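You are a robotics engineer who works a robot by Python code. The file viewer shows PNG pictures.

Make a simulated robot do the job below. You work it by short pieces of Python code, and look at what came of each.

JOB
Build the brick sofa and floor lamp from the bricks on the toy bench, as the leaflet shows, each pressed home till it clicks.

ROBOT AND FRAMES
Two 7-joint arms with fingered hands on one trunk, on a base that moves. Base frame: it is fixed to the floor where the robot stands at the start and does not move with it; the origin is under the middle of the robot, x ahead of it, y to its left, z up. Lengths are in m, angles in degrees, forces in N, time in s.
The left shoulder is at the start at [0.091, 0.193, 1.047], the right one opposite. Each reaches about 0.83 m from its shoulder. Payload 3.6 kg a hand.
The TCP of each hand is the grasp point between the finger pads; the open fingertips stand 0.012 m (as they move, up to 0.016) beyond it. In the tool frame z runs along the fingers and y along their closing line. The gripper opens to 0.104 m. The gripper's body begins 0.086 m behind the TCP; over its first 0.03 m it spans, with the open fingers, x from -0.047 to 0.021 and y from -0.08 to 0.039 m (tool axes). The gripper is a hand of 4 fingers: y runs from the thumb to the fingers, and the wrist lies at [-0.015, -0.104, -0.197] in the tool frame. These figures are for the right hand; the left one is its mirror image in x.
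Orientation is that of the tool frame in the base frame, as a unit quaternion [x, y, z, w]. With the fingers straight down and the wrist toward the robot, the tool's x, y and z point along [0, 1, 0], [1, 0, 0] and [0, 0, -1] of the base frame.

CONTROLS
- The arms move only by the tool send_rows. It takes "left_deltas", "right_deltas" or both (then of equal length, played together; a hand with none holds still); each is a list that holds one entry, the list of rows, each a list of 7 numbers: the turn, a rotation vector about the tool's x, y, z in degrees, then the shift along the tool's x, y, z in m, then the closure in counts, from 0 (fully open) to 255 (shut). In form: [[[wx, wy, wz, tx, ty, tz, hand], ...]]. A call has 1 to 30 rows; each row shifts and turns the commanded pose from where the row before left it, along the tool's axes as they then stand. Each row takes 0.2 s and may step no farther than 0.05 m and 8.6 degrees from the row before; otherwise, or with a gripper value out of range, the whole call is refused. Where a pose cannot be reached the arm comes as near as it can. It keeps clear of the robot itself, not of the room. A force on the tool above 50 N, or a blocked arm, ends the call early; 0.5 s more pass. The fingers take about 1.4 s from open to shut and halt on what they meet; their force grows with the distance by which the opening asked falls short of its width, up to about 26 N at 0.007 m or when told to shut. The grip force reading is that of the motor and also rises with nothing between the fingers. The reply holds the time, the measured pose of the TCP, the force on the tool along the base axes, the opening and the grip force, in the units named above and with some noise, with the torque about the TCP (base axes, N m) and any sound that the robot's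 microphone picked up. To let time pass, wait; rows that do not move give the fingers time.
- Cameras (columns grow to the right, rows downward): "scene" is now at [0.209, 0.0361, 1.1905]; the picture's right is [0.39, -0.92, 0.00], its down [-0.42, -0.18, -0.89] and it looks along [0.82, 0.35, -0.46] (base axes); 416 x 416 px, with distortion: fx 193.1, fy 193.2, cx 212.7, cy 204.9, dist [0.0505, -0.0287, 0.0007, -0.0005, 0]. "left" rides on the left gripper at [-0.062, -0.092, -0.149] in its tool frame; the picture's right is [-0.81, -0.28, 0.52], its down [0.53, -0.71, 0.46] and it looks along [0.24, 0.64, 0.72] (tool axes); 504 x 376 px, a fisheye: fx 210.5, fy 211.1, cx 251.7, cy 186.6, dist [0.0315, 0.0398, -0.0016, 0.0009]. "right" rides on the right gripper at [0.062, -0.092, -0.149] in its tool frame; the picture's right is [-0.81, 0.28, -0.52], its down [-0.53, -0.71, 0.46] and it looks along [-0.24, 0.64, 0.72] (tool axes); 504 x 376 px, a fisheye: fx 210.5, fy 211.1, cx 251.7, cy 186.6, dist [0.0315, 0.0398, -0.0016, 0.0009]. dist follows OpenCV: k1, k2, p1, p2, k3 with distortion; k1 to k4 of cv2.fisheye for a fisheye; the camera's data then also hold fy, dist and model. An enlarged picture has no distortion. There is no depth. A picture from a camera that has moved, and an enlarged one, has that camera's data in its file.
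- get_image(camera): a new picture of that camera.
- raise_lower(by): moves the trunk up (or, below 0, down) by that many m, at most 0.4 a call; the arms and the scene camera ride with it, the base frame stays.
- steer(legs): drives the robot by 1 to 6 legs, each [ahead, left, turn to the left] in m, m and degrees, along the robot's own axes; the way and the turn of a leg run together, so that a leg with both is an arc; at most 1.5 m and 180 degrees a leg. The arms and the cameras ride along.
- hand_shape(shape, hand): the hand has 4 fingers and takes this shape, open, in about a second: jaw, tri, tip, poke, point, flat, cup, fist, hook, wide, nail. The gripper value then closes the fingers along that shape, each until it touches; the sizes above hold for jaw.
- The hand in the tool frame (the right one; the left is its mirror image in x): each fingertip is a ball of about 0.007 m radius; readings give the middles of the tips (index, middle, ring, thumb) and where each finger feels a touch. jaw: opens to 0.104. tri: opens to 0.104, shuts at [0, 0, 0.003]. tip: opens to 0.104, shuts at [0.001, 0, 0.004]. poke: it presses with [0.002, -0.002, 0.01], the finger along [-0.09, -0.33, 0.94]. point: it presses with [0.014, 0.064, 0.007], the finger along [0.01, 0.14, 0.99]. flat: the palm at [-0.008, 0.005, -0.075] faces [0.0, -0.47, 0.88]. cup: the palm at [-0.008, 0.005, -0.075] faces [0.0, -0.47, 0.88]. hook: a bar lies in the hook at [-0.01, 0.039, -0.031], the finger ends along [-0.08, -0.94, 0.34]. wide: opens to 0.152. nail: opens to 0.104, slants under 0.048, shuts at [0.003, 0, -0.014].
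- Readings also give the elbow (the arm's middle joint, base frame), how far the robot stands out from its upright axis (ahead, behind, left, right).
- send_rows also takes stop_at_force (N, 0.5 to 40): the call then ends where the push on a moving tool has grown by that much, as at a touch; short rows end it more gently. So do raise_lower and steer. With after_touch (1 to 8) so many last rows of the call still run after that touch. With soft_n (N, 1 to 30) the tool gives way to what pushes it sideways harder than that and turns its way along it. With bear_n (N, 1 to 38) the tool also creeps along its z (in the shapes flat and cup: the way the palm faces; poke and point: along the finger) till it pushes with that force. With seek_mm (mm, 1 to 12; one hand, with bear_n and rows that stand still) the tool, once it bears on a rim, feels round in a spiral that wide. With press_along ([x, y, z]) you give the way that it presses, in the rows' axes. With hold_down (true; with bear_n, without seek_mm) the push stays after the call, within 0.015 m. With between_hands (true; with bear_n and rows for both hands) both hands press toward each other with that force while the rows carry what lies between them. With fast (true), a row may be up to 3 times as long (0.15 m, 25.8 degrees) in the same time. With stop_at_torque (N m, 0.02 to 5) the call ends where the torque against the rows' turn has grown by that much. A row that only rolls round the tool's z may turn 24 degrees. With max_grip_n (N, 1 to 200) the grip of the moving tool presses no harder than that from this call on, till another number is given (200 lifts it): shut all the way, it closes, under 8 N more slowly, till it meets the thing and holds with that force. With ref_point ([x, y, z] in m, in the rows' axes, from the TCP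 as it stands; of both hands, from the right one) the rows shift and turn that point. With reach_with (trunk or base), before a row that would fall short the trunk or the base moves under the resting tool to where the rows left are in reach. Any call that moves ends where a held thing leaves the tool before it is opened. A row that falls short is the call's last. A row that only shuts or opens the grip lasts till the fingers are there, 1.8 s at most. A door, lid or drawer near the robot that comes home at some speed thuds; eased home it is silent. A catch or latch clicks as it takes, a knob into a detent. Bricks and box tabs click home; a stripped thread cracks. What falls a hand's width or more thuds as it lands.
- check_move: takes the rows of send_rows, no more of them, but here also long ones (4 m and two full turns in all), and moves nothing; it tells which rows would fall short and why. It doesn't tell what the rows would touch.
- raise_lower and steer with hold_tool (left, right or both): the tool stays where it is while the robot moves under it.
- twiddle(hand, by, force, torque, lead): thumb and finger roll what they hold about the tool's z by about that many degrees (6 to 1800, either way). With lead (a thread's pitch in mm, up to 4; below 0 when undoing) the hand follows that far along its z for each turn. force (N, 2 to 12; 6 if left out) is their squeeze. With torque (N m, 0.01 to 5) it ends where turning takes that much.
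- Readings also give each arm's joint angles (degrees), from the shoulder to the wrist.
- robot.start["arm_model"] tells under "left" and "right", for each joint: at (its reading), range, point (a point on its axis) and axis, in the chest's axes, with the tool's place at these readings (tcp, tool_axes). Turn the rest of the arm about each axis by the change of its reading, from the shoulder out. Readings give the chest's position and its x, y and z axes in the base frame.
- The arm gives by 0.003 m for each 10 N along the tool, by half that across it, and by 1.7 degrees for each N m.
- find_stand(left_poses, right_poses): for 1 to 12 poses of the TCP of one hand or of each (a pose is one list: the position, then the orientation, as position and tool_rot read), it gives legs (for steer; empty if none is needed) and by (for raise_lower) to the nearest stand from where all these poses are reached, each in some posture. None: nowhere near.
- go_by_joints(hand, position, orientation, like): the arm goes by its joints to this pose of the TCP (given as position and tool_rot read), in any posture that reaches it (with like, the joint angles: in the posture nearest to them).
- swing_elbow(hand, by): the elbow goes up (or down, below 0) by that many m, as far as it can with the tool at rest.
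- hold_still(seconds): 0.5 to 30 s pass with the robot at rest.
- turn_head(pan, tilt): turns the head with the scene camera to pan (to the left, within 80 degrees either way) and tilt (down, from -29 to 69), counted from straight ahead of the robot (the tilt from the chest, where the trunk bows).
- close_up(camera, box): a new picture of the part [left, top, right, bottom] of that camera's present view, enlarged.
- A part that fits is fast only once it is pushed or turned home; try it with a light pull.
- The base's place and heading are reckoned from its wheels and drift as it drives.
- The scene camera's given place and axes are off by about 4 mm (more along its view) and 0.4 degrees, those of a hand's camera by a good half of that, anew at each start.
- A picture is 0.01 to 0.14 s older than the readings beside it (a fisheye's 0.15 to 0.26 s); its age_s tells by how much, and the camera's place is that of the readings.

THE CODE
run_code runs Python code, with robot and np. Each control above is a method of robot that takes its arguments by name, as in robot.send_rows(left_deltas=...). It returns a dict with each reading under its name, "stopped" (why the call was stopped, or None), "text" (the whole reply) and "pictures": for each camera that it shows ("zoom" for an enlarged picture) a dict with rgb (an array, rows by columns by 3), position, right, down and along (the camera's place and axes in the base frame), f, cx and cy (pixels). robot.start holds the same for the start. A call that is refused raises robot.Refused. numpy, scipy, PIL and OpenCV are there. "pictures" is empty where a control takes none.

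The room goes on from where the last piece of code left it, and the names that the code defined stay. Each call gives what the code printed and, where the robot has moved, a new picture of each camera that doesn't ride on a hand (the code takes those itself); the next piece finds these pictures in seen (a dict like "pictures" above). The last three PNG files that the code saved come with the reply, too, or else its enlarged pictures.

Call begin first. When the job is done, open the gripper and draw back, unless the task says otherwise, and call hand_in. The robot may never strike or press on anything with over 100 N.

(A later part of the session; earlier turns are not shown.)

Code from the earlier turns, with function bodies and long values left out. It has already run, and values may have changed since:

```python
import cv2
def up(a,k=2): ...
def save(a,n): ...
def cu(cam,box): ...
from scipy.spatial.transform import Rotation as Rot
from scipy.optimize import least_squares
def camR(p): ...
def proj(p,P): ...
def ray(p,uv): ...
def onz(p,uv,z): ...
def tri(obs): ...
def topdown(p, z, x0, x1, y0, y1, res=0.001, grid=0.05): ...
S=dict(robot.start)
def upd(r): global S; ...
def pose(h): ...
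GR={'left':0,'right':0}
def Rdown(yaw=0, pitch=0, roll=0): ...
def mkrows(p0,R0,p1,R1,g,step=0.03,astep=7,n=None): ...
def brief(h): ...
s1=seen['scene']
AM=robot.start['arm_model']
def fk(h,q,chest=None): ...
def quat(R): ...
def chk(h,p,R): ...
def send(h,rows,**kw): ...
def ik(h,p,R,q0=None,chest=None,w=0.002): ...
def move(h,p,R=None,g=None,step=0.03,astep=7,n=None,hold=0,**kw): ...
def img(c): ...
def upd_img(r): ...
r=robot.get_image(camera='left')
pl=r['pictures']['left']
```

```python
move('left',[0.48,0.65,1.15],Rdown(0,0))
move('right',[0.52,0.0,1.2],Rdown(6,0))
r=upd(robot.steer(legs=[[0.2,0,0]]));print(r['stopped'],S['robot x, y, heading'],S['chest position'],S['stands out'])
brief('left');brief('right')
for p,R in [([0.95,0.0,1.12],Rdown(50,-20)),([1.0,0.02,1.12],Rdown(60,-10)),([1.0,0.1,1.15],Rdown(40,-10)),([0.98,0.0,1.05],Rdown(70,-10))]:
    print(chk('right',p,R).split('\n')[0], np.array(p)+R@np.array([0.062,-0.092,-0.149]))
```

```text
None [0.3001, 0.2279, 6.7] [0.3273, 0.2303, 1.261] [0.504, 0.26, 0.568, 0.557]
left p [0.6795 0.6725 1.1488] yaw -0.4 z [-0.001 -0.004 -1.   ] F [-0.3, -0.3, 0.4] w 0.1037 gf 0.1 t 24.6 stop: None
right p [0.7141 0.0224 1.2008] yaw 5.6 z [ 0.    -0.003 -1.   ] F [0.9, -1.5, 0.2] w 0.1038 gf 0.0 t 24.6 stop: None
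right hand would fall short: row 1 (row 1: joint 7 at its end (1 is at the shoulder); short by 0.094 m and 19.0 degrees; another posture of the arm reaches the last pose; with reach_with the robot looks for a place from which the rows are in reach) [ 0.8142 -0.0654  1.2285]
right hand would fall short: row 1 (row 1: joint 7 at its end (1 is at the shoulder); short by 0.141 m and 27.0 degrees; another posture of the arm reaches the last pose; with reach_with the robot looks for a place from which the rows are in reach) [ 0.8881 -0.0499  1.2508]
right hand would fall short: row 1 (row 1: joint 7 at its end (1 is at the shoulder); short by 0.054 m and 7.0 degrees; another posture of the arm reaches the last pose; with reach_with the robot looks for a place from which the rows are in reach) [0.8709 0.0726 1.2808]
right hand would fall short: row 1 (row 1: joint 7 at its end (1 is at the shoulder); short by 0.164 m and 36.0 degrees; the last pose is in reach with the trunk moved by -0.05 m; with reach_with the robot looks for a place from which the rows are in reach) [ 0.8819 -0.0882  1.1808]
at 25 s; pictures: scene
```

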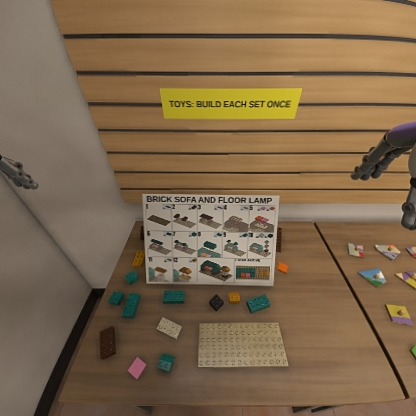

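```python
ch=(np.zeros(3),np.eye(3))
ql=np.array(S['left_joint angles']);print(ql,S['right_joint angles'])
print(fk('left',ql,ch)[:2])
import itertools
Pl,Rl,_=fk('left',ql,ch);M=np.diag([1,-1,1])
for s in itertools.product([1,-1],repeat=7):
    P,R,_=fk('right',ql*np.array(s),ch)
    if np.linalg.norm(P-M@Pl)<0.02: print(s,P,R)
```

```text
[ 65.2  94.8 -31.3 113.9  89.7 -66.5  15.9] [122.7, 76.6, -70.9, 134.7, -96.6, 91.8, -122.1]
(array([0.4156, 0.3989, 0.0244]), array([[ 0.1161,  0.9385,  0.3253],
       [ 0.9925, -0.122 , -0.0023],
       [ 0.0375,  0.3231, -0.9456]]))
(1, 1, 1, 1, 1, 1, 1) [ 0.4156 -0.3991  0.0244] [[-0.1161  0.9385  0.325 ]
 [ 0.9925  0.1219  0.0023]
 [-0.0375  0.3229 -0.9456]]
at 25 s; pictures: none, as the robot has not moved
```

```python
pt=np.array([0.72,-0.1,1.2]);Rt=Rdown(20,0)
q,e1,e2=ik('right',pt,Rt,[70,75,-25,105,80,-80,15]);print(q,e1,e2)
try:
    r=upd(robot.go_by_joints(hand='right',position=list(pt),orientation=quat(Rt),like=[float(x) for x in q]));brief('right');print(S['right_joint angles'])
except robot.Refused as e: print(e)
for p,R in [([0.95,0.0,1.12],Rdown(50,-20)),([1.0,0.02,1.12],Rdown(60,-10)),([1.0,0.1,1.15],Rdown(40,-10)),([0.98,0.0,1.05],Rdown(70,-10))]:
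    print(chk('right',p,R).split('\n')[0], np.array(p)+R@np.array([0.062,-0.092,-0.149]))
```

```text
[ 77.0115 100.1538 -33.2906 119.8498 100.4272 -72.5272  11.9054] 7.6230403960046884e-06 0.0026591733828549655
right p [ 0.7212 -0.0991  1.2006] yaw 20.1 z [-0.003  0.002 -1.   ] F [0.4, 0.3, 0.2] w 0.1038 gf 0.1 t 29.7 stop: None
[74.6, 101.1, -30.8, 119.7, 101.5, -71.8, 11.6]
every row is in reach [ 0.8142 -0.0654  1.2285]
every row is in reach [ 0.8881 -0.0499  1.2508]
every row is in reach [0.8709 0.0726 1.2808]
every row is in reach [ 0.8819 -0.0882  1.1808]
at 30 s; pictures: scene
```

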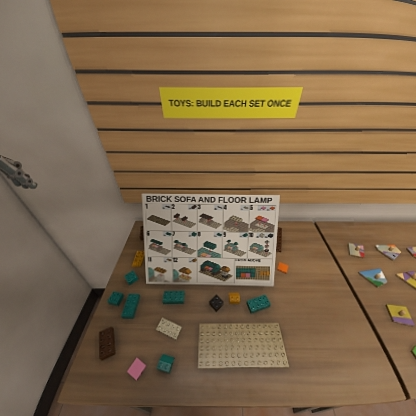

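```python
s4=seen['scene']
for a,b in zip([(199,68),(297,72),(296,96),(200,92)],[(160,87),(302,88),(297,118),(164,119)]): print(tri([(s1,a),(s4,b)]))
for a,b in zip([(177,141),(268,148),(256,221),(171,205)],[(142,195),(279,196),(274,286),(146,283)]): print(tri([(s1,a),(s4,b)]))
print(onz(s4,(315,223),0.757),onz(s4,(137,221),0.757))
```

```text
(array([1.0342, 0.4535, 1.2873]), [array([-0.3103,  0.6231]), array([ 0.3841, -0.9443])])
(array([1.0962, 0.07  , 1.2816]), [array([-0.2629,  0.6779]), array([ 0.3693, -0.9008])])
(array([1.1245, 0.0533, 1.1964]), [array([-0.4048,  0.7573]), array([ 0.5073, -0.9583])])
(array([1.0641, 0.4673, 1.1965]), [array([-0.3165,  0.3462]), array([ 0.4186, -0.5134])])
(array([0.8818, 0.5059, 1.032 ]), [array([-0.2001,  0.0473]), array([ 0.3177, -0.1149])])
(array([0.9023, 0.1055, 1.0522]), [array([-0.9343,  0.9091]), array([ 1.1997, -1.2653])])
(array([0.7857, 0.0818, 0.767 ]), [array([ 0.1704, -0.0768]), array([-0.1818,  0.1753])])
(array([0.7583, 0.509 , 0.747 ]), [array([-0.208 ,  0.0324]), array([ 0.3243, -0.125 ])])
[ 1.1125 -0.14    0.757 ] [1.0318 0.6583 0.757 ]
at 30 s; pictures: none, as the robot has not moved
```

```python
r=upd(robot.raise_lower(by=-0.15));print(r['stopped'],S['chest position'],S['chest axes'],S['robot x, y, heading']);brief('left');brief('right')
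for p,R in [([0.95,-0.06,0.9],Rdown(80,-20)),([0.97,-0.06,0.9],Rdown(70,-10)),([0.93,-0.08,0.88],Rdown(80,-20))]:
    print(chk('right',p,R).split('\n')[0], np.array(p)+R@np.array([0.062,-0.092,-0.149]))
    q,e1,e2=ik('right',np.array(p),R);print(q,e1,e2,fk('right',q)[2][3:])
```

```text
None [0.3657, 0.2336, 1.111] [[0.8369, 0.0968, -0.5387], [-0.1149, 0.9934, 0.0], [0.5352, 0.0619, 0.8425]] [0.3003, 0.228, 6.7]
left p [0.6788 0.6718 1.0001] yaw -0.5 z [-0.    -0.003 -1.   ] F [0.1, -0.6, -0.4] w 0.1037 gf 0.0 t 32.1 stop: None
right p [ 0.7193 -0.1008  1.0502] yaw 20.0 z [-0.003 -0.    -1.   ] F [0.5, -0.3, -0.4] w 0.1038 gf 0.0 t 32.1 stop: None
every row is in reach [ 0.8651 -0.1846  1.0085]
[105.8172  42.1616 -41.8622  25.6628 108.8263 -97.236  -90.6246] 0.00011556233376470429 0.03679779795812974 [[ 0.6656 -0.1219  1.0505]
 [ 0.7483 -0.1702  1.038 ]
 [ 0.9358 -0.2256  1.0497]
 [ 0.9438 -0.1802  1.0197]]
every row is in reach [ 0.8719 -0.1482  1.0308]
[104.6736  45.7602 -46.7211  39.959  104.0404 -86.1722 -74.3701] 5.1619467015581204e-05 0.017046137237812717 [[ 0.6548 -0.1369  1.0476]
 [ 0.7447 -0.1722  1.0465]
 [ 0.9371 -0.1939  1.0761]
 [ 0.9509 -0.1561  1.0386]]
every row is in reach [ 0.8451 -0.2046  0.9885]
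[ 99.2785  47.1039 -40.1526  32.8943 111.6927 -96.3085 -90.4579] 7.246604561346198e-05 0.02335646121673932 [[ 0.6444 -0.1452  1.0312]
 [ 0.7275 -0.1931  1.0192]
 [ 0.9159 -0.2456  1.0297]
 [ 0.9239 -0.2002  0.9997]]
at 32 s; pictures: scene
```

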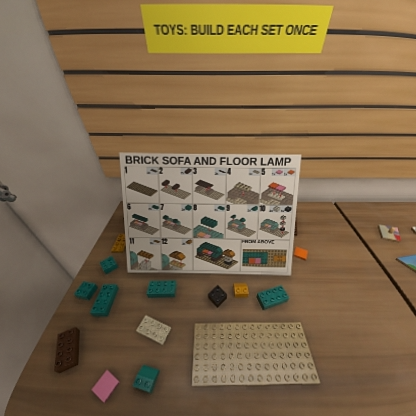

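```python
move('right',[0.85,-0.1,0.98],Rdown(50,-10),stop_at_force=None) if False else move('right',[0.85,-0.1,0.98],Rdown(50,-10))
move('right',[0.97,-0.06,0.9],Rdown(62,-10),step=0.02);brief('right');print(S['right_joint angles'])
pr=img('right');save(up(pr['rgb'],2),'h.png')
```

```text
right p [ 0.966  -0.0579  0.9001] yaw 61.5 z [ 0.08   0.163 -0.983] F [-0.8, -0.1, 0.6] w 0.1038 gf 0.1 t 35.7 stop: None
[96.0, 50.1, -38.7, 54.2, 99.6, -79.7, -61.2]
at 36 s; pictures: scene, h.png
```

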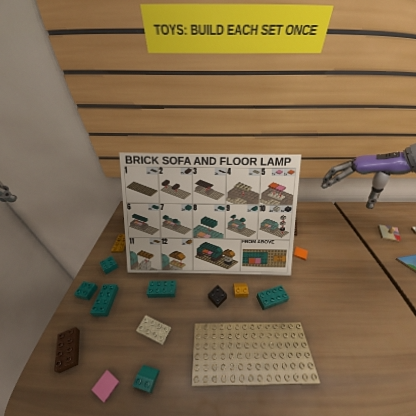

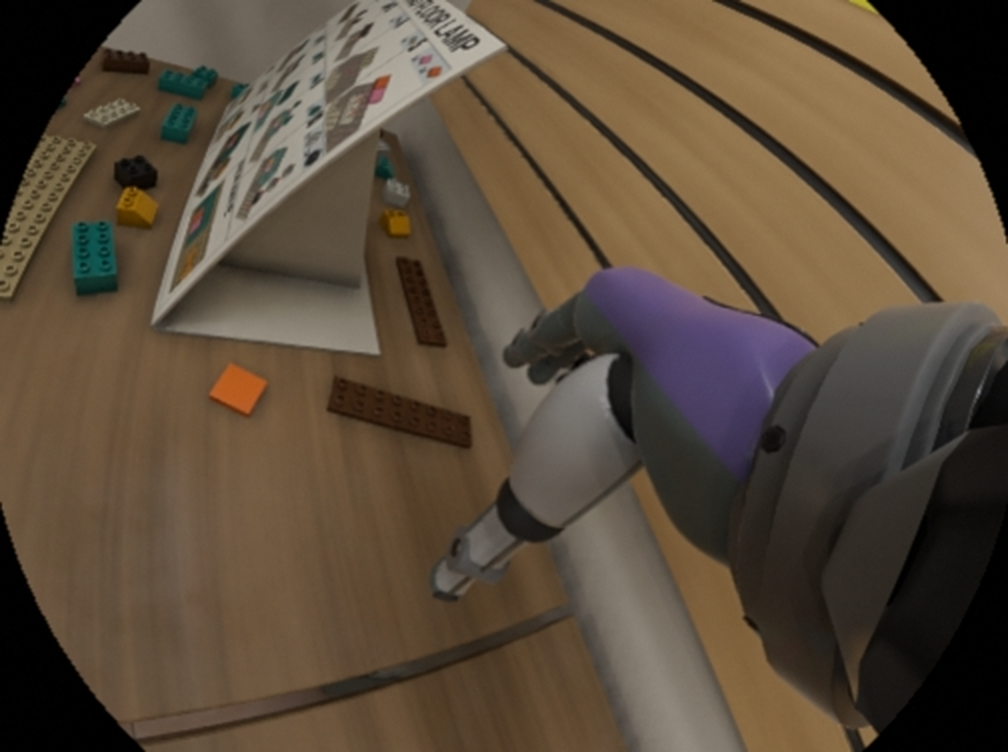

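```python
a=cu('right',[160,50,250,140]);b=cu('right',[150,100,270,230])
print(a['rgb'].shape,{k:v for k,v in a.items() if k!='rgb'})
save(up(np.hstack([a['rgb'],b['rgb']]),1.6),'l.png')
save(topdown(pr,0.757,0.6,1.2,-0.2,0.7,0.001),'t.png')
```

```text
(504, 504, 3) {'position': array([ 0.8573, -0.132 ,  1.0304]), 'right': array([ 0.7993, -0.2299,  0.5553]), 'down': array([ 0.1725, -0.7973, -0.5785]), 'along': array([ 0.5757,  0.5581, -0.5976]), 'f': 901.2, 'cx': 493.2, 'cy': 705.8, 'age_s': 0.237}
at 36 s; pictures: l.png, t.png
```

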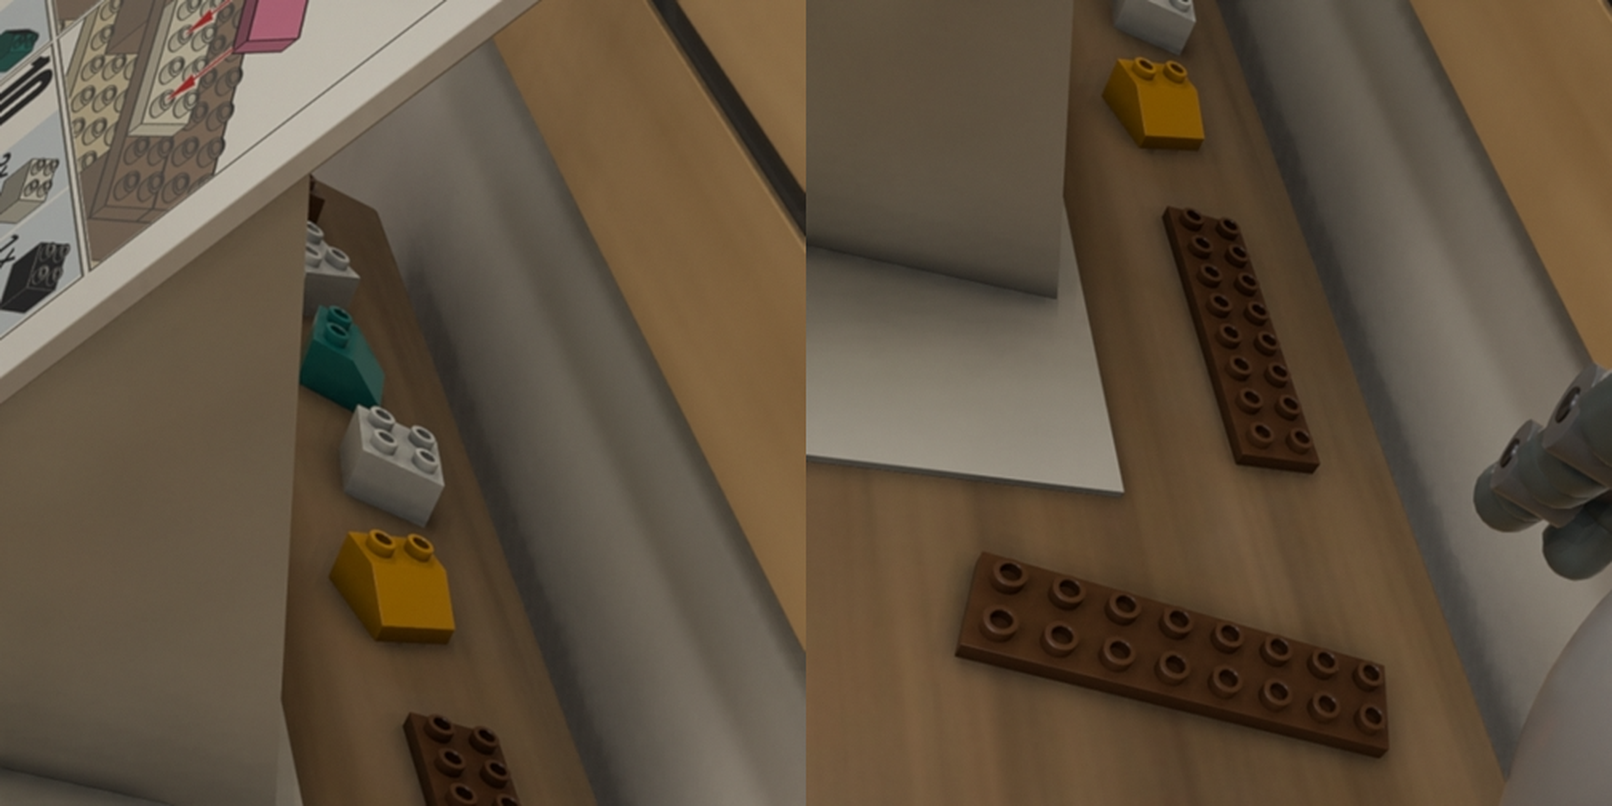

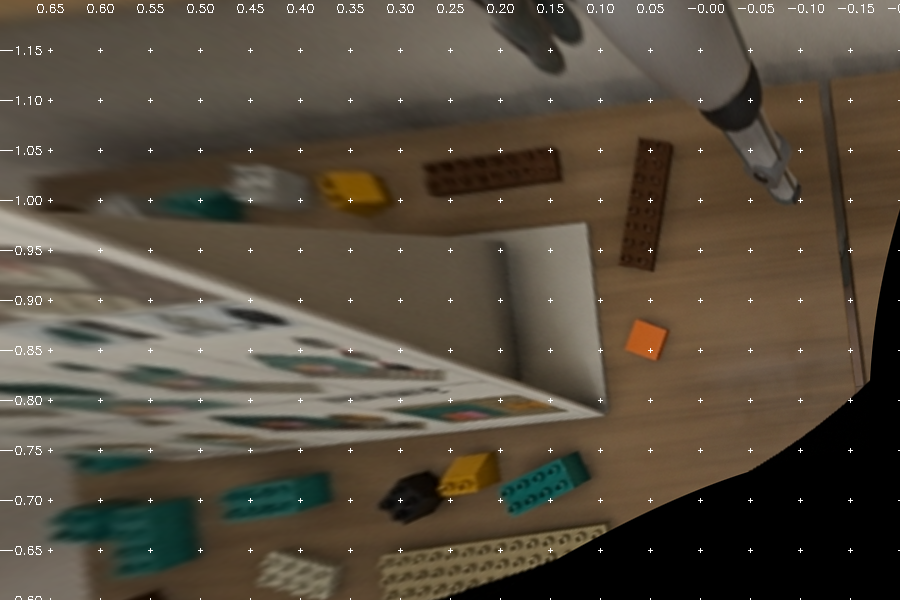

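```python
prB=pr;aB=a;bB=b
move('right',[0.85,-0.1,0.98],Rdown(40,-10));move('right',[0.7,-0.1,1.0],Rdown(10,0))
def tile(ps,nc,k=1.0):
    ims=[p['rgb'] if isinstance(p,dict) else p for p in ps]
    H=max(i.shape[0] for i in ims);W=max(i.shape[1] for i in ims)
    ims=[np.pad(i,((0,H-i.shape[0]),(0,W-i.shape[1]),(0,0))) for i in ims]
    while len(ims)%nc: ims.append(np.zeros_like(ims[0]))
    return up(np.vstack([np.hstack(ims[i:i+nc]) for i in range(0,len(ims),nc)]),k)
def br(a,g=0.7): return (255*(a/255.)**g).astype(np.uint8)
save(br(tile([cu('scene',[x,y,x+44,y+44]) for y in(163,200) for x in(152,186,222,256)][:4]+[cu('scene',[x,200,x+44,244]) for x in(120,152,186,222)],4,1.0)),'l1.png')
save(br(tile([cu('scene',[x,y,x+w,y+w]) for x,y,w in[(255,198,44),(124,232,44),(158,232,44),(192,230,50)]],2,1.5)),'l2.png')
save(br(tile([cu('scene',[238,228,294,284])],1,3)),'l3.png')
```

```text
at 39 s; pictures: scene, l1.png, l2.png, l3.png
```

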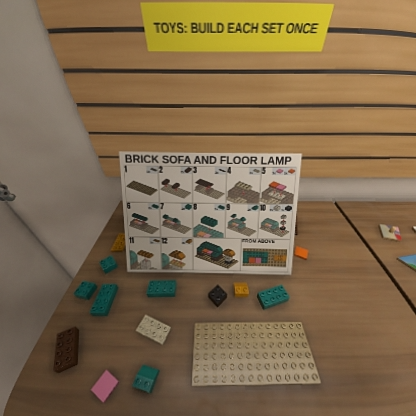

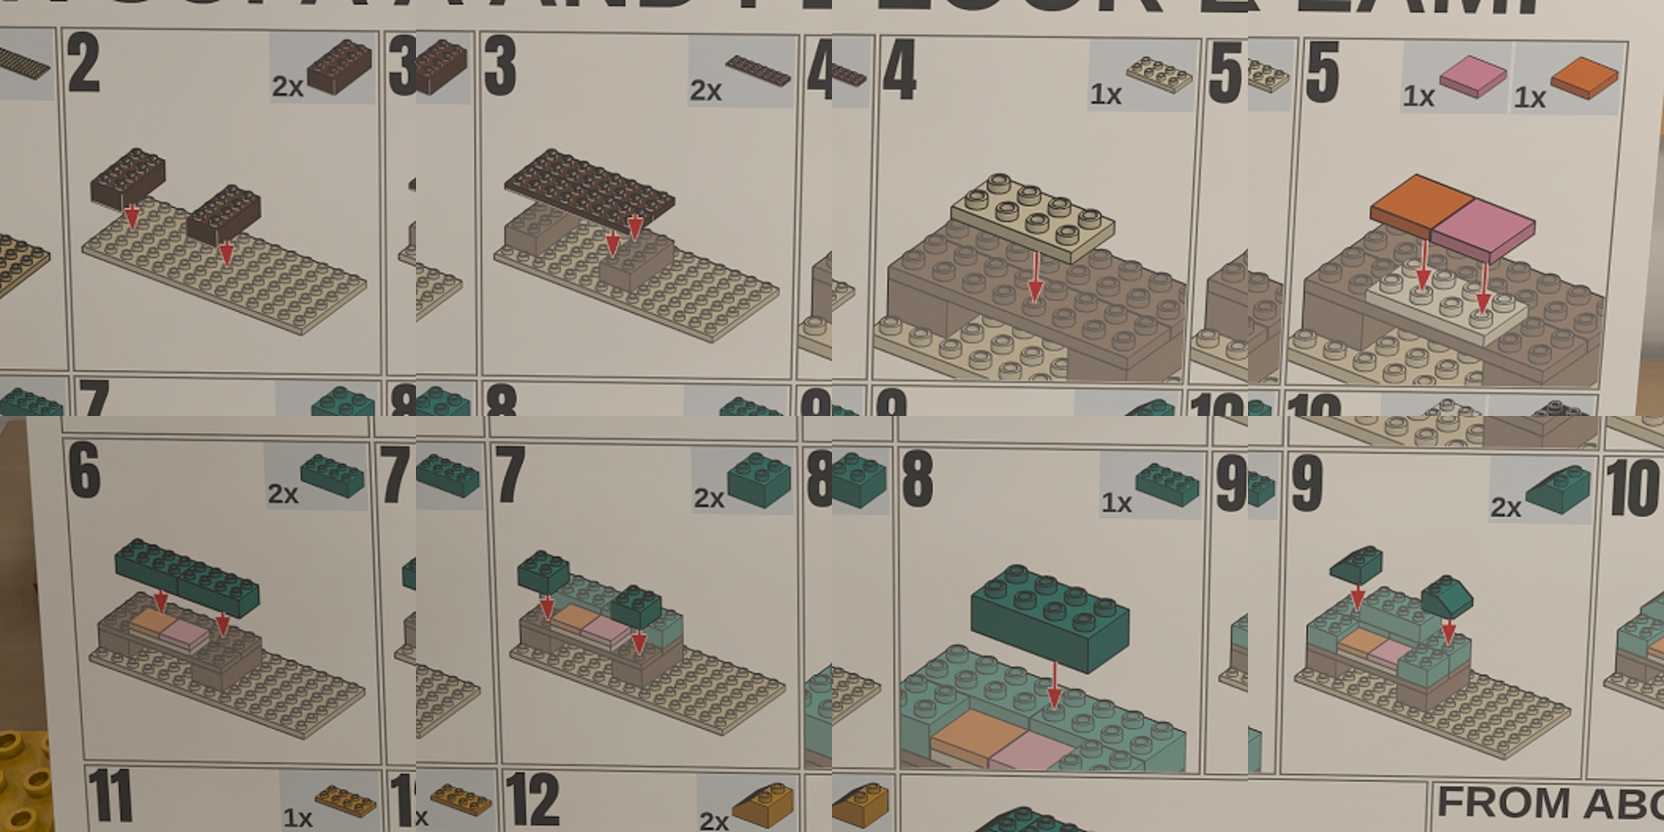

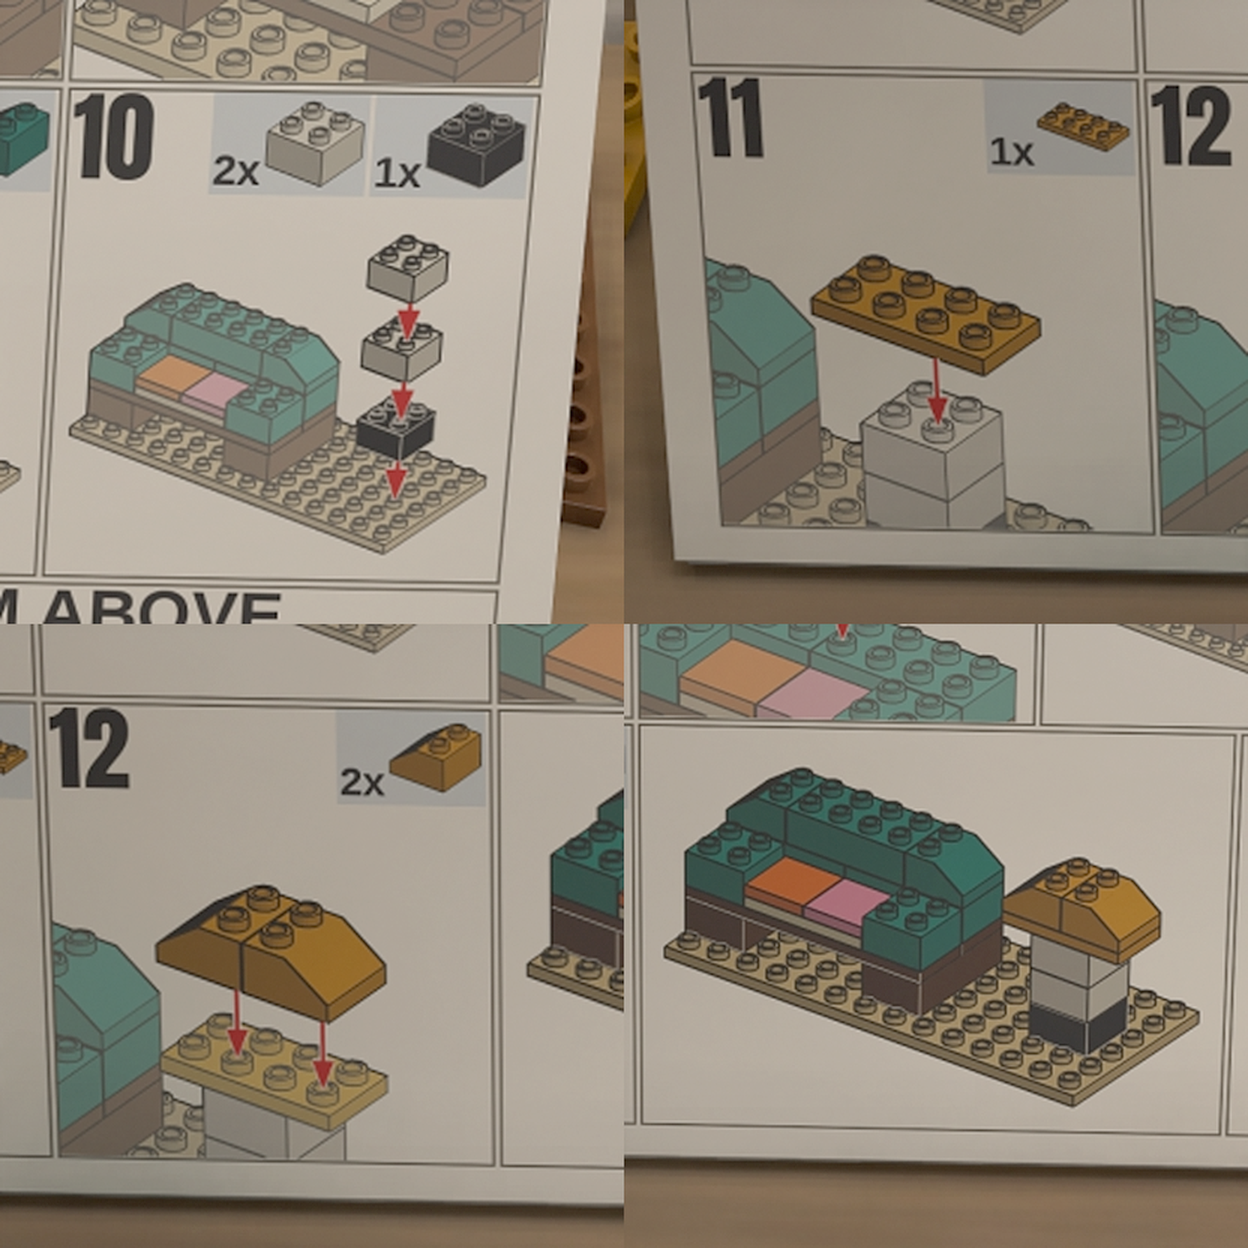

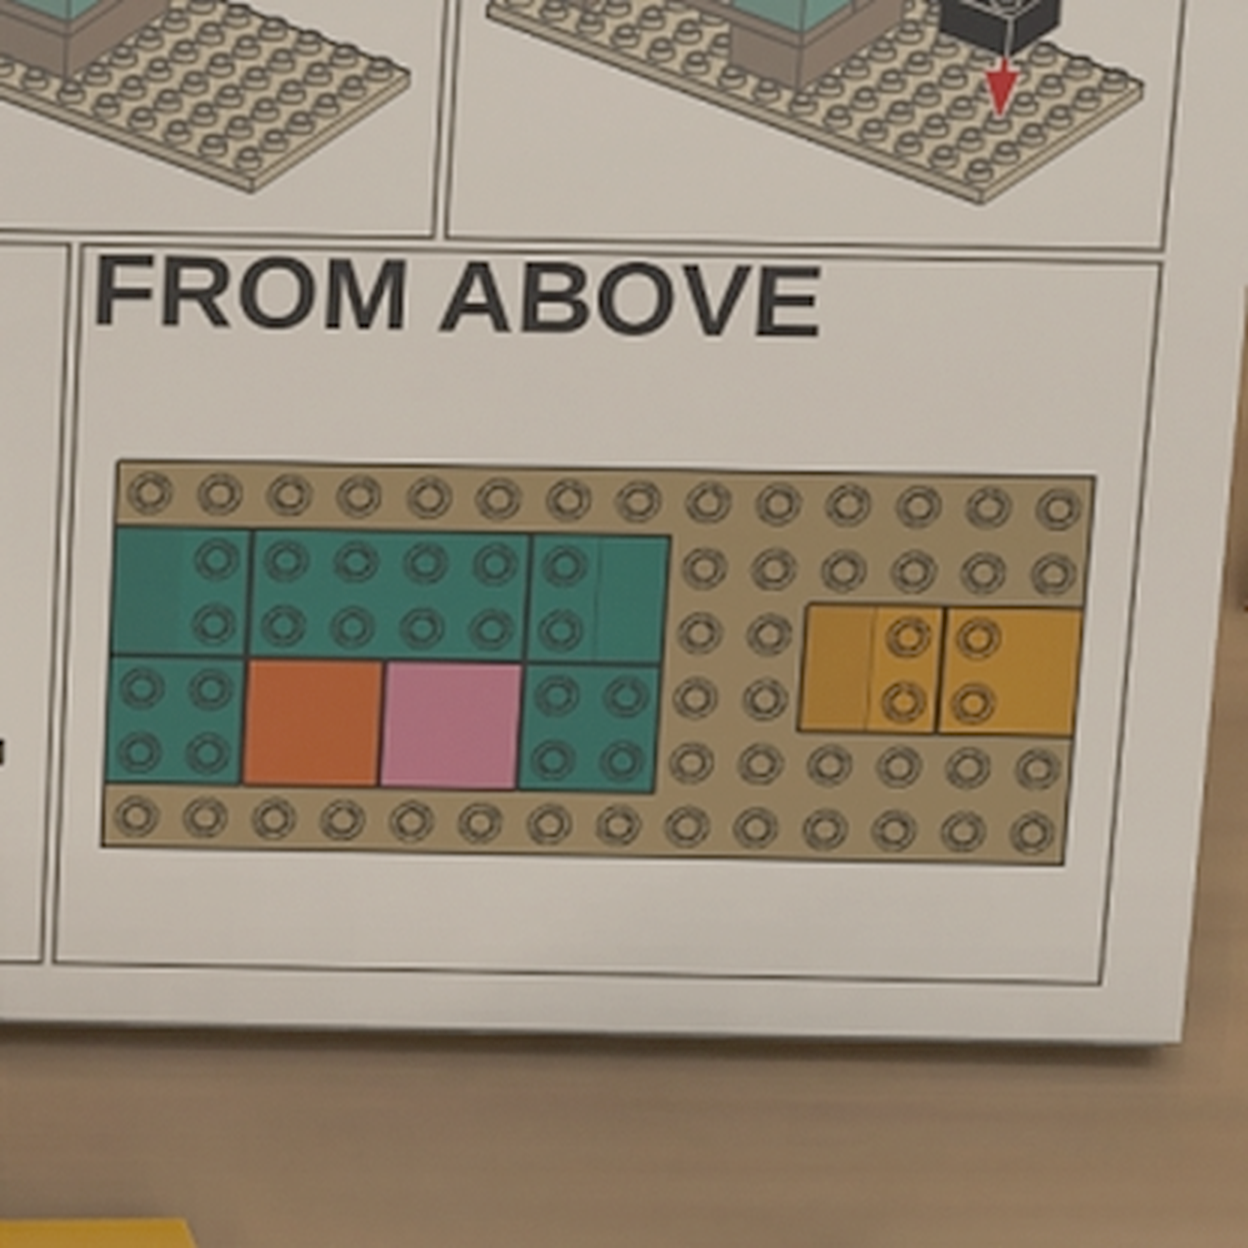

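```python
r=upd(robot.turn_head(pan=0,tilt=30))
move('right',[0.66,0.05,0.9],Rdown(10,0));move('right',[0.66,0.1,0.86],Rdown(10,0));brief('right')
for i in range(5):
    p=img('right');print(p['position'],p['along'],p['right'])
for i in range(3):
    upd(robot.hold_still(seconds=0.5));print(S['right_position'],S['right_tool_rot'],S['right_contact_force'])
pr=img('right')
def zoom_at(cam,P,half,full=None):
    full=img(cam) if full is None else full
    u=proj(full,np.array(P,float));H,W=full['rgb'].shape[:2]
    x=np.clip(u[0],half,W-half);y=np.clip(u[1],half,H-half)
    return cu(cam,[x-half,y-half,x+half,y+half])
z=zoom_at('right',[0.62,0.17,0.764],42,pr)
save(tile([pr,z],2,1.8),'h.png')
```

```text
right p [ 0.6926 -0.0586  0.969 ] yaw 10.3 z [-0.006  0.005 -1.   ] F [-0.1, -0.9, -0.4] w 0.1038 gf 0.0 t 41.3 stop: None
[ 0.5908 -0.0158  1.1192] [ 0.6738 -0.1201 -0.7291] [ 0.4193 -0.7502  0.5111]
[ 0.5908 -0.0158  1.1192] [ 0.6738 -0.1201 -0.7291] [ 0.4193 -0.7502  0.5111]
[ 0.5908 -0.0158  1.1192] [ 0.6738 -0.1201 -0.7291] [ 0.4193 -0.7502  0.5111]
[ 0.5908 -0.0158  1.1192] [ 0.6738 -0.1201 -0.7291] [ 0.4193 -0.7502  0.5111]
[ 0.5908 -0.0158  1.1192] [ 0.6738 -0.1201 -0.7291] [ 0.4193 -0.7502  0.5111]
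[0.6925, -0.0585, 0.969] [0.641, 0.768, 0.0, -0.004] [0.3, -0.3, -0.9]
[0.6925, -0.0586, 0.9691] [0.641, 0.768, 0.0, -0.004] [0.6, 0.2, 0.2]
[0.6925, -0.0586, 0.9691] [0.641, 0.768, 0.0, -0.004] [-0.2, -0.3, 0.3]
at 43 s; pictures: scene, h.png
```

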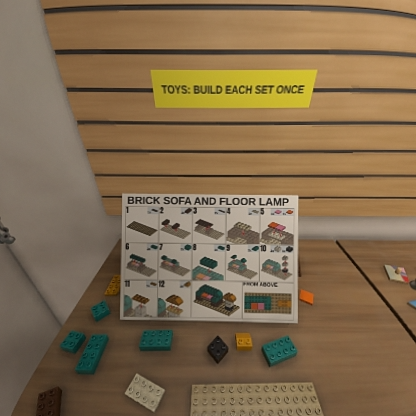

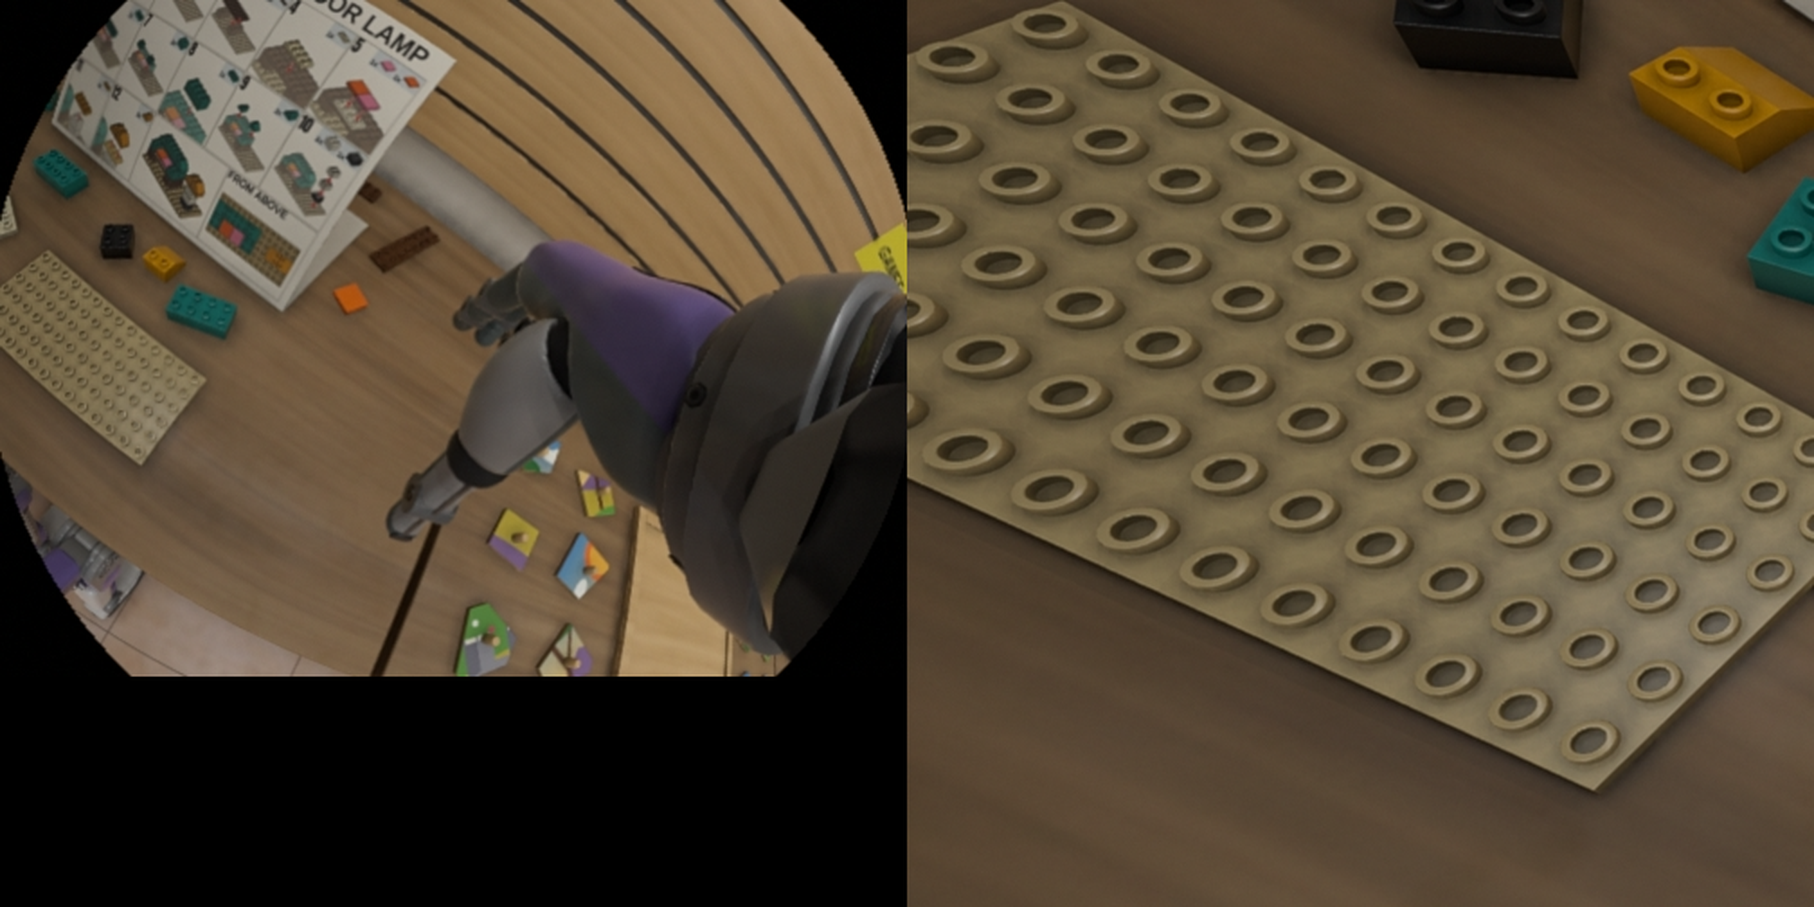

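```python
print(S['right_joint angles'],S['right_elbow'])
print(chk('right',[0.66,0.1,0.86],Rdown(10,0)))
print(ik('right',np.array([0.66,0.1,0.86]),Rdown(10,0)))
print(fk('right',S['right_joint angles'])[2])
```

```text
[73.7, 124.7, -38.8, 143.8, 90.1, -41.8, 36.5] [0.3451, -0.2324, 1.2359]
right hand would fall short: row 1 (row 1: joint 4 at its end (1 is at the shoulder); short by 0.194 m and 0.0 degrees; the last pose is in reach with the trunk moved by 0.15 m; with reach_with the robot looks for a place from which the rows are in reach)
right fingertips at the last pose, as now bent (base frame): [[0.714, 0.119, 0.859], [0.718, 0.102, 0.858], [0.721, 0.085, 0.862], [0.6, 0.092, 0.86]]
(array([ 79.8433,  58.1972, -48.7357, 141.    ,  57.7725, -97.6353,  63.7549]), np.float64(0.04769730805486341), np.float64(14.431459915824673))
[[ 0.3986  0.1131  1.0986]
 [ 0.4064  0.0455  1.0986]
 [ 0.3805 -0.035   1.1388]
 [ 0.3483 -0.2299  1.2363]
 [ 0.439  -0.2002  1.2212]
 [ 0.5938 -0.093   1.1673]
 [ 0.6261 -0.087   1.1232]]
at 43 s; pictures: scene
```

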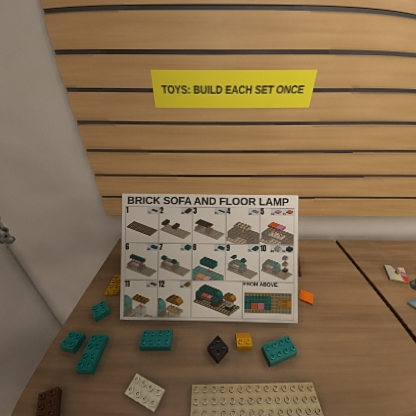

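```python
class Bad(Exception): pass
def move(h,p,R=None,g=None,step=0.03,astep=7,n=None,hold=0,check=True,tol=0.006,**kw):
    p0,R0=pose(h);R=R0 if R is None else R;g=GR[h] if g is None else g;p=np.array(p,float)
    rows=mkrows(p0,R0,p,R,g,step,astep,n)
    if check and (np.linalg.norm(p-p0)>0.015 or len(rows)>1):
        t=robot.check_move(**{h+'_deltas':[rows if len(rows)<=30 else mkrows(p0,R0,p,R,g,n=30)]})['text']
        if not t.startswith('every row'): raise Bad(t)
    r=send(h,rows+[[0,0,0,0,0,0,int(g)]]*hold,**kw)
    e=np.linalg.norm(pose(h)[0]-p)
    if 'stop_at_force' not in kw and 'bear_n' not in kw and (r['stopped'] or e>tol): raise Bad('err %.4f '%e+r['text'])
    return r
r=upd(robot.steer(legs=[[-0.18,0,0]]));print(r['stopped'],S['robot x, y, heading'],S['chest position']);brief('left');brief('right')
move('right',[0.62,0.0,0.95],Rdown(10,0))
move('right',[0.66,0.1,0.86],Rdown(10,0));brief('right');print(S['right_joint angles'])
pr=img('right')
z=zoom_at('right',[0.62,0.17,0.764],42,pr)
save(tile([pr,z],2,1.8),'h.png')
```

```text
None [0.1261, 0.2072, 6.9] [0.1915, 0.2145, 1.1085]
left p [0.5045 0.6516 0.9981] yaw -0.5 z [ 0.001 -0.001 -1.   ] F [0.6, 1.5, -0.7] w 0.1037 gf 0.2 t 44.6 stop: None
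right p [ 0.5172 -0.08    0.9691] yaw 10.3 z [-0.006  0.005 -1.   ] F [0.8, 0.2, 0.3] w 0.1038 gf 0.0 t 44.6 stop: None
right p [0.6598 0.0984 0.8628] yaw 10.3 z [-0.003  0.005 -1.   ] F [-0.4, 0.3, 0.2] w 0.1038 gf 0.1 t 48.2 stop: None
[-22.0, 135.7, 38.1, 123.5, 52.6, -46.6, 91.3]
at 48 s; pictures: scene, h.png
```

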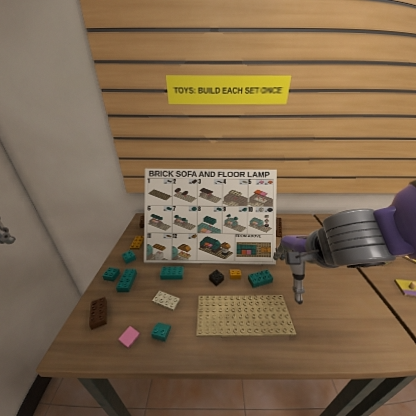

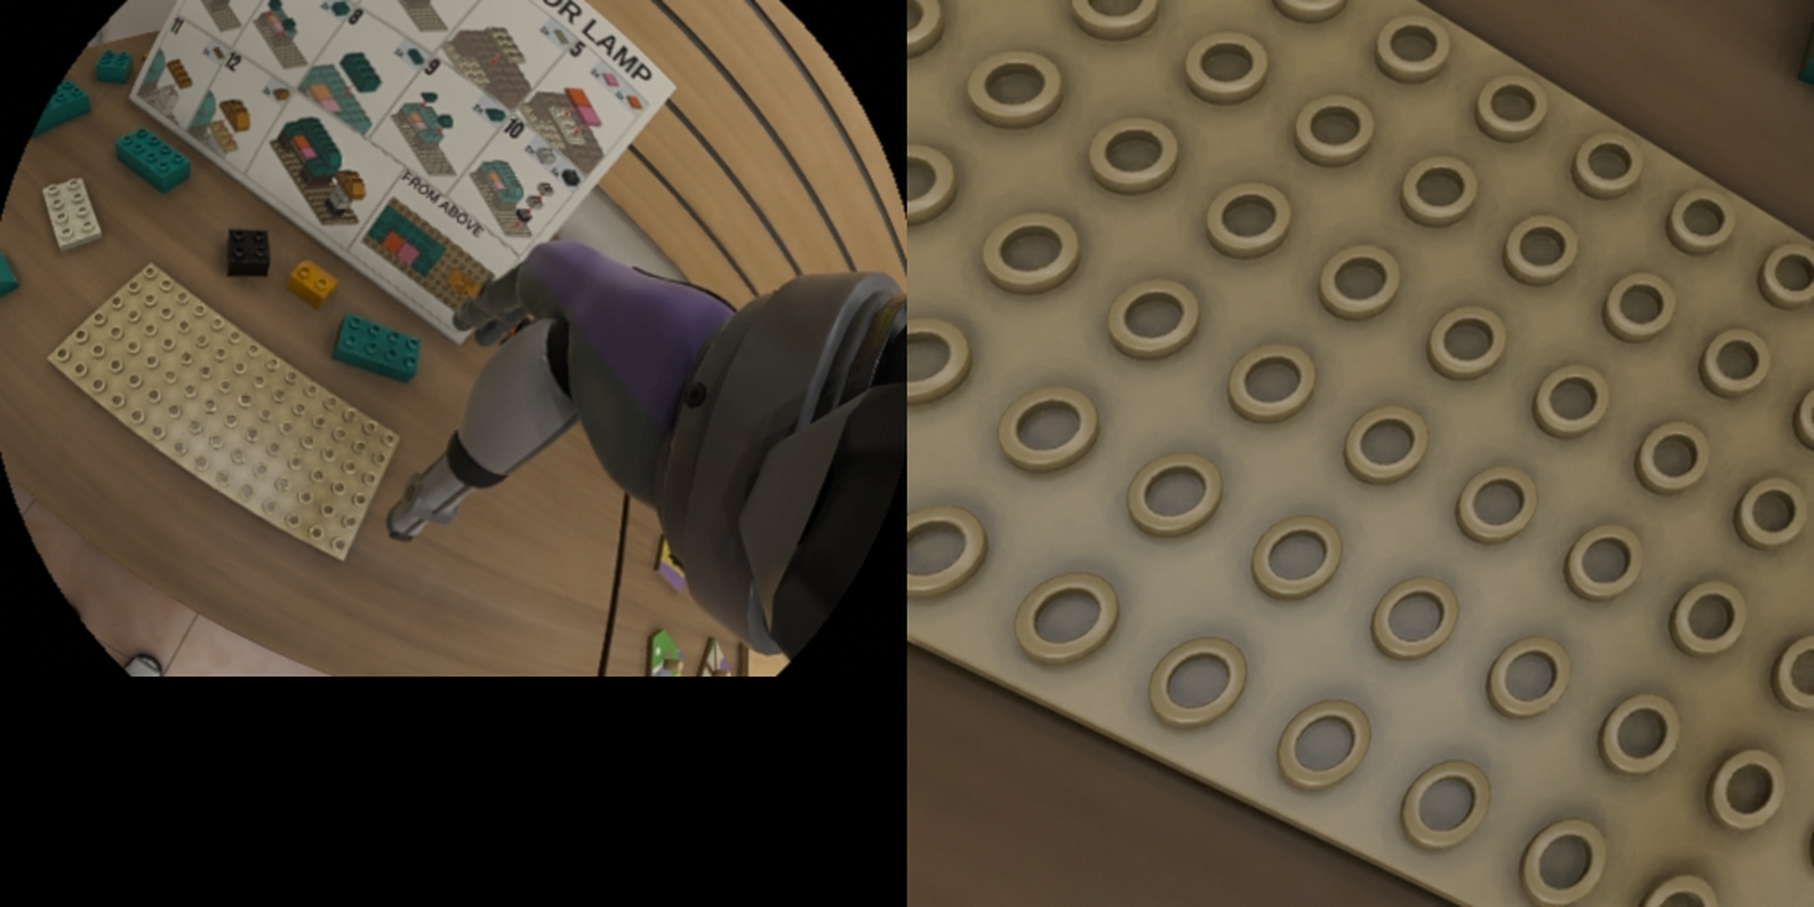

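```python
from scipy.ndimage import map_coordinates, gaussian_filter
D=dict(p=0.016,ro=0.0047,ri=0.003,hs=0.0036,hb=0.0192,hp=0.0064,h0=0.0064,gap=0.0001,lip=0.004)
def T4(R,p): T=np.eye(4);T[:3,:3]=R;T[:3,3]=p;return T
def Rz(a): return Rot.from_euler('z',a,degrees=True).as_matrix()
def ap(T,P): return np.asarray(P)@T[:3,:3].T+T[:3,3]
def inv(T): return T4(T[:3,:3].T,-T[:3,:3].T@T[:3,3])
KIND={'base':(14,6,'h0'),'b24':(4,2,'hb'),'b22':(2,2,'hb'),'p28':(8,2,'hp'),'p24':(4,2,'hp'),'tile':(2,2,'hp'),'slope':(2,2,'hb')}
def dims(k,D_=None):
    d=D_ or D;nx,ny,hk=KIND[k];return nx*d['p']/2-d['gap'],ny*d['p']/2-d['gap'],d[hk]
def studs(k,D_=None):
    d=D_ or D;nx,ny,hk=KIND[k]
    if k=='tile': return np.zeros((0,2))
    s=np.array([[(i-(nx-1)/2)*d['p'],(j-(ny-1)/2)*d['p']] for i in range(nx) for j in range(ny)])
    return s[s[:,0]<0] if k=='slope' else s   # slope falls toward +X
def model(k,D_=None,ns=14,ds=0.003):
    # points, tangents, two adjacent normals, type (0 box edge,1 inner ring,2 outer ring,3 bottom edge)
    d=D_ or D;a,b,h=dims(k,d);P=[];Tn=[];N1=[];N2=[];ty=[]
    a0,b0,h0=dims(k)
    prof=[(-a,0),(a,0),(a,h),(-a,h)] if k!='slope' else [(-a,0),(a,0),(a,d['lip']),(0,h),(-a,h)]
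    prof0=[(-a0,0),(a0,0),(a0,h0),(-a0,h0)] if k!='slope' else [(-a0,0),(a0,0),(a0,D['lip']),(0,h0),(-a0,h0)]
    m=len(prof);nr=[]
    for i in range(m):
        e=np.subtract(prof[(i+1)%m],prof[i]);nr.append(np.array([e[1],0,-e[0]])/np.linalg.norm(e))
    def edge(A,B,L,n1,n2,t):
        A=np.array(A,float);B=np.array(B,float);n=max(1,int(L/ds))
        for s in (np.arange(n)+1)/(n+1): P.append(A+(B-A)*s);Tn.append((B-A)/np.linalg.norm(B-A));N1.append(n1);N2.append(n2);ty.append(t)
    for i in range(m):
        x,z=prof[i];x2,z2=prof[(i+1)%m];L=np.linalg.norm(np.subtract(prof0[(i+1)%m],prof0[i]))
        edge([x,-b,z],[x,b,z],2*b0,nr[i],nr[i-1],3 if z==0 else 0)
        for s in(-1,1): edge([x,s*b,z],[x2,s*b,z2],L,nr[i],np.array([0,s,0.]),3 if (z==0 and z2==0) else 0)
    for c in studs(k,d):
        for t in np.arange(ns)*2*np.pi/ns:
            for r,tt in((d['ri'],1),(d['ro'],2)):
                P.append([c[0]+r*np.cos(t),c[1]+r*np.sin(t),h+d['hs']]);Tn.append([-np.sin(t),np.cos(t),0]);N1.append([0,0,1]);N2.append([0,0,1]);ty.append(tt)
    return [np.array(x) for x in(P,Tn,N1,N2,ty)]
MC={}
def getmodel(k):
    key=(k,tuple(D.values()))
    if key not in MC: MC[key]=model(k)
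    return MC[key]
def draw(p,items,k=2,im=None,g=0.75):
    im=br(up(p['rgb'],k),g) if im is None else im
    for kind,T in items:
        P,Tn,N1,N2,ty=getmodel(kind);c=ap(inv(T),p['position']);v=c-P
        vis=((v*N1).sum(1)>0)|((v*N2).sum(1)>0)
        for u in proj(p,ap(T,P[vis])):
            if np.abs(u).max()<3000: cv2.circle(im,(int(((u[0]+.5)*k-.5)*16),int(((u[1]+.5)*k-.5)*16)),12,(255,0,0),-1,cv2.LINE_AA,4)
    return im
cs=np.array([onz(pr,np.array(u)/1.8,0.764) for u in[(48,357),(343,560),(401,438),(152,263)]]);print(cs)
c=cs.mean(0);e=cs[1]-cs[0]+cs[2]-cs[3];Tb=T4(Rz(np.degrees(np.arctan2(e[1],e[0]))),c-[0,0,0.0064]);print(Tb)
z2=zoom_at('right',[0.62,0.17,0.764],90,pr)
save(tile([draw(z,[('base',Tb)],1.6),draw(z2,[('base',Tb)],1.6)],2),'h.png')
```

```text
[[0.5559 0.2994 0.764 ]
 [0.5855 0.0774 0.764 ]
 [0.6798 0.0891 0.764 ]
 [0.6503 0.3116 0.764 ]]
[[ 0.132   0.9912  0.      0.6179]
 [-0.9912  0.132  -0.      0.1944]
 [-0.      0.      1.      0.7576]
 [ 0.      0.      0.      1.    ]]
at 48 s; pictures: h.png
```

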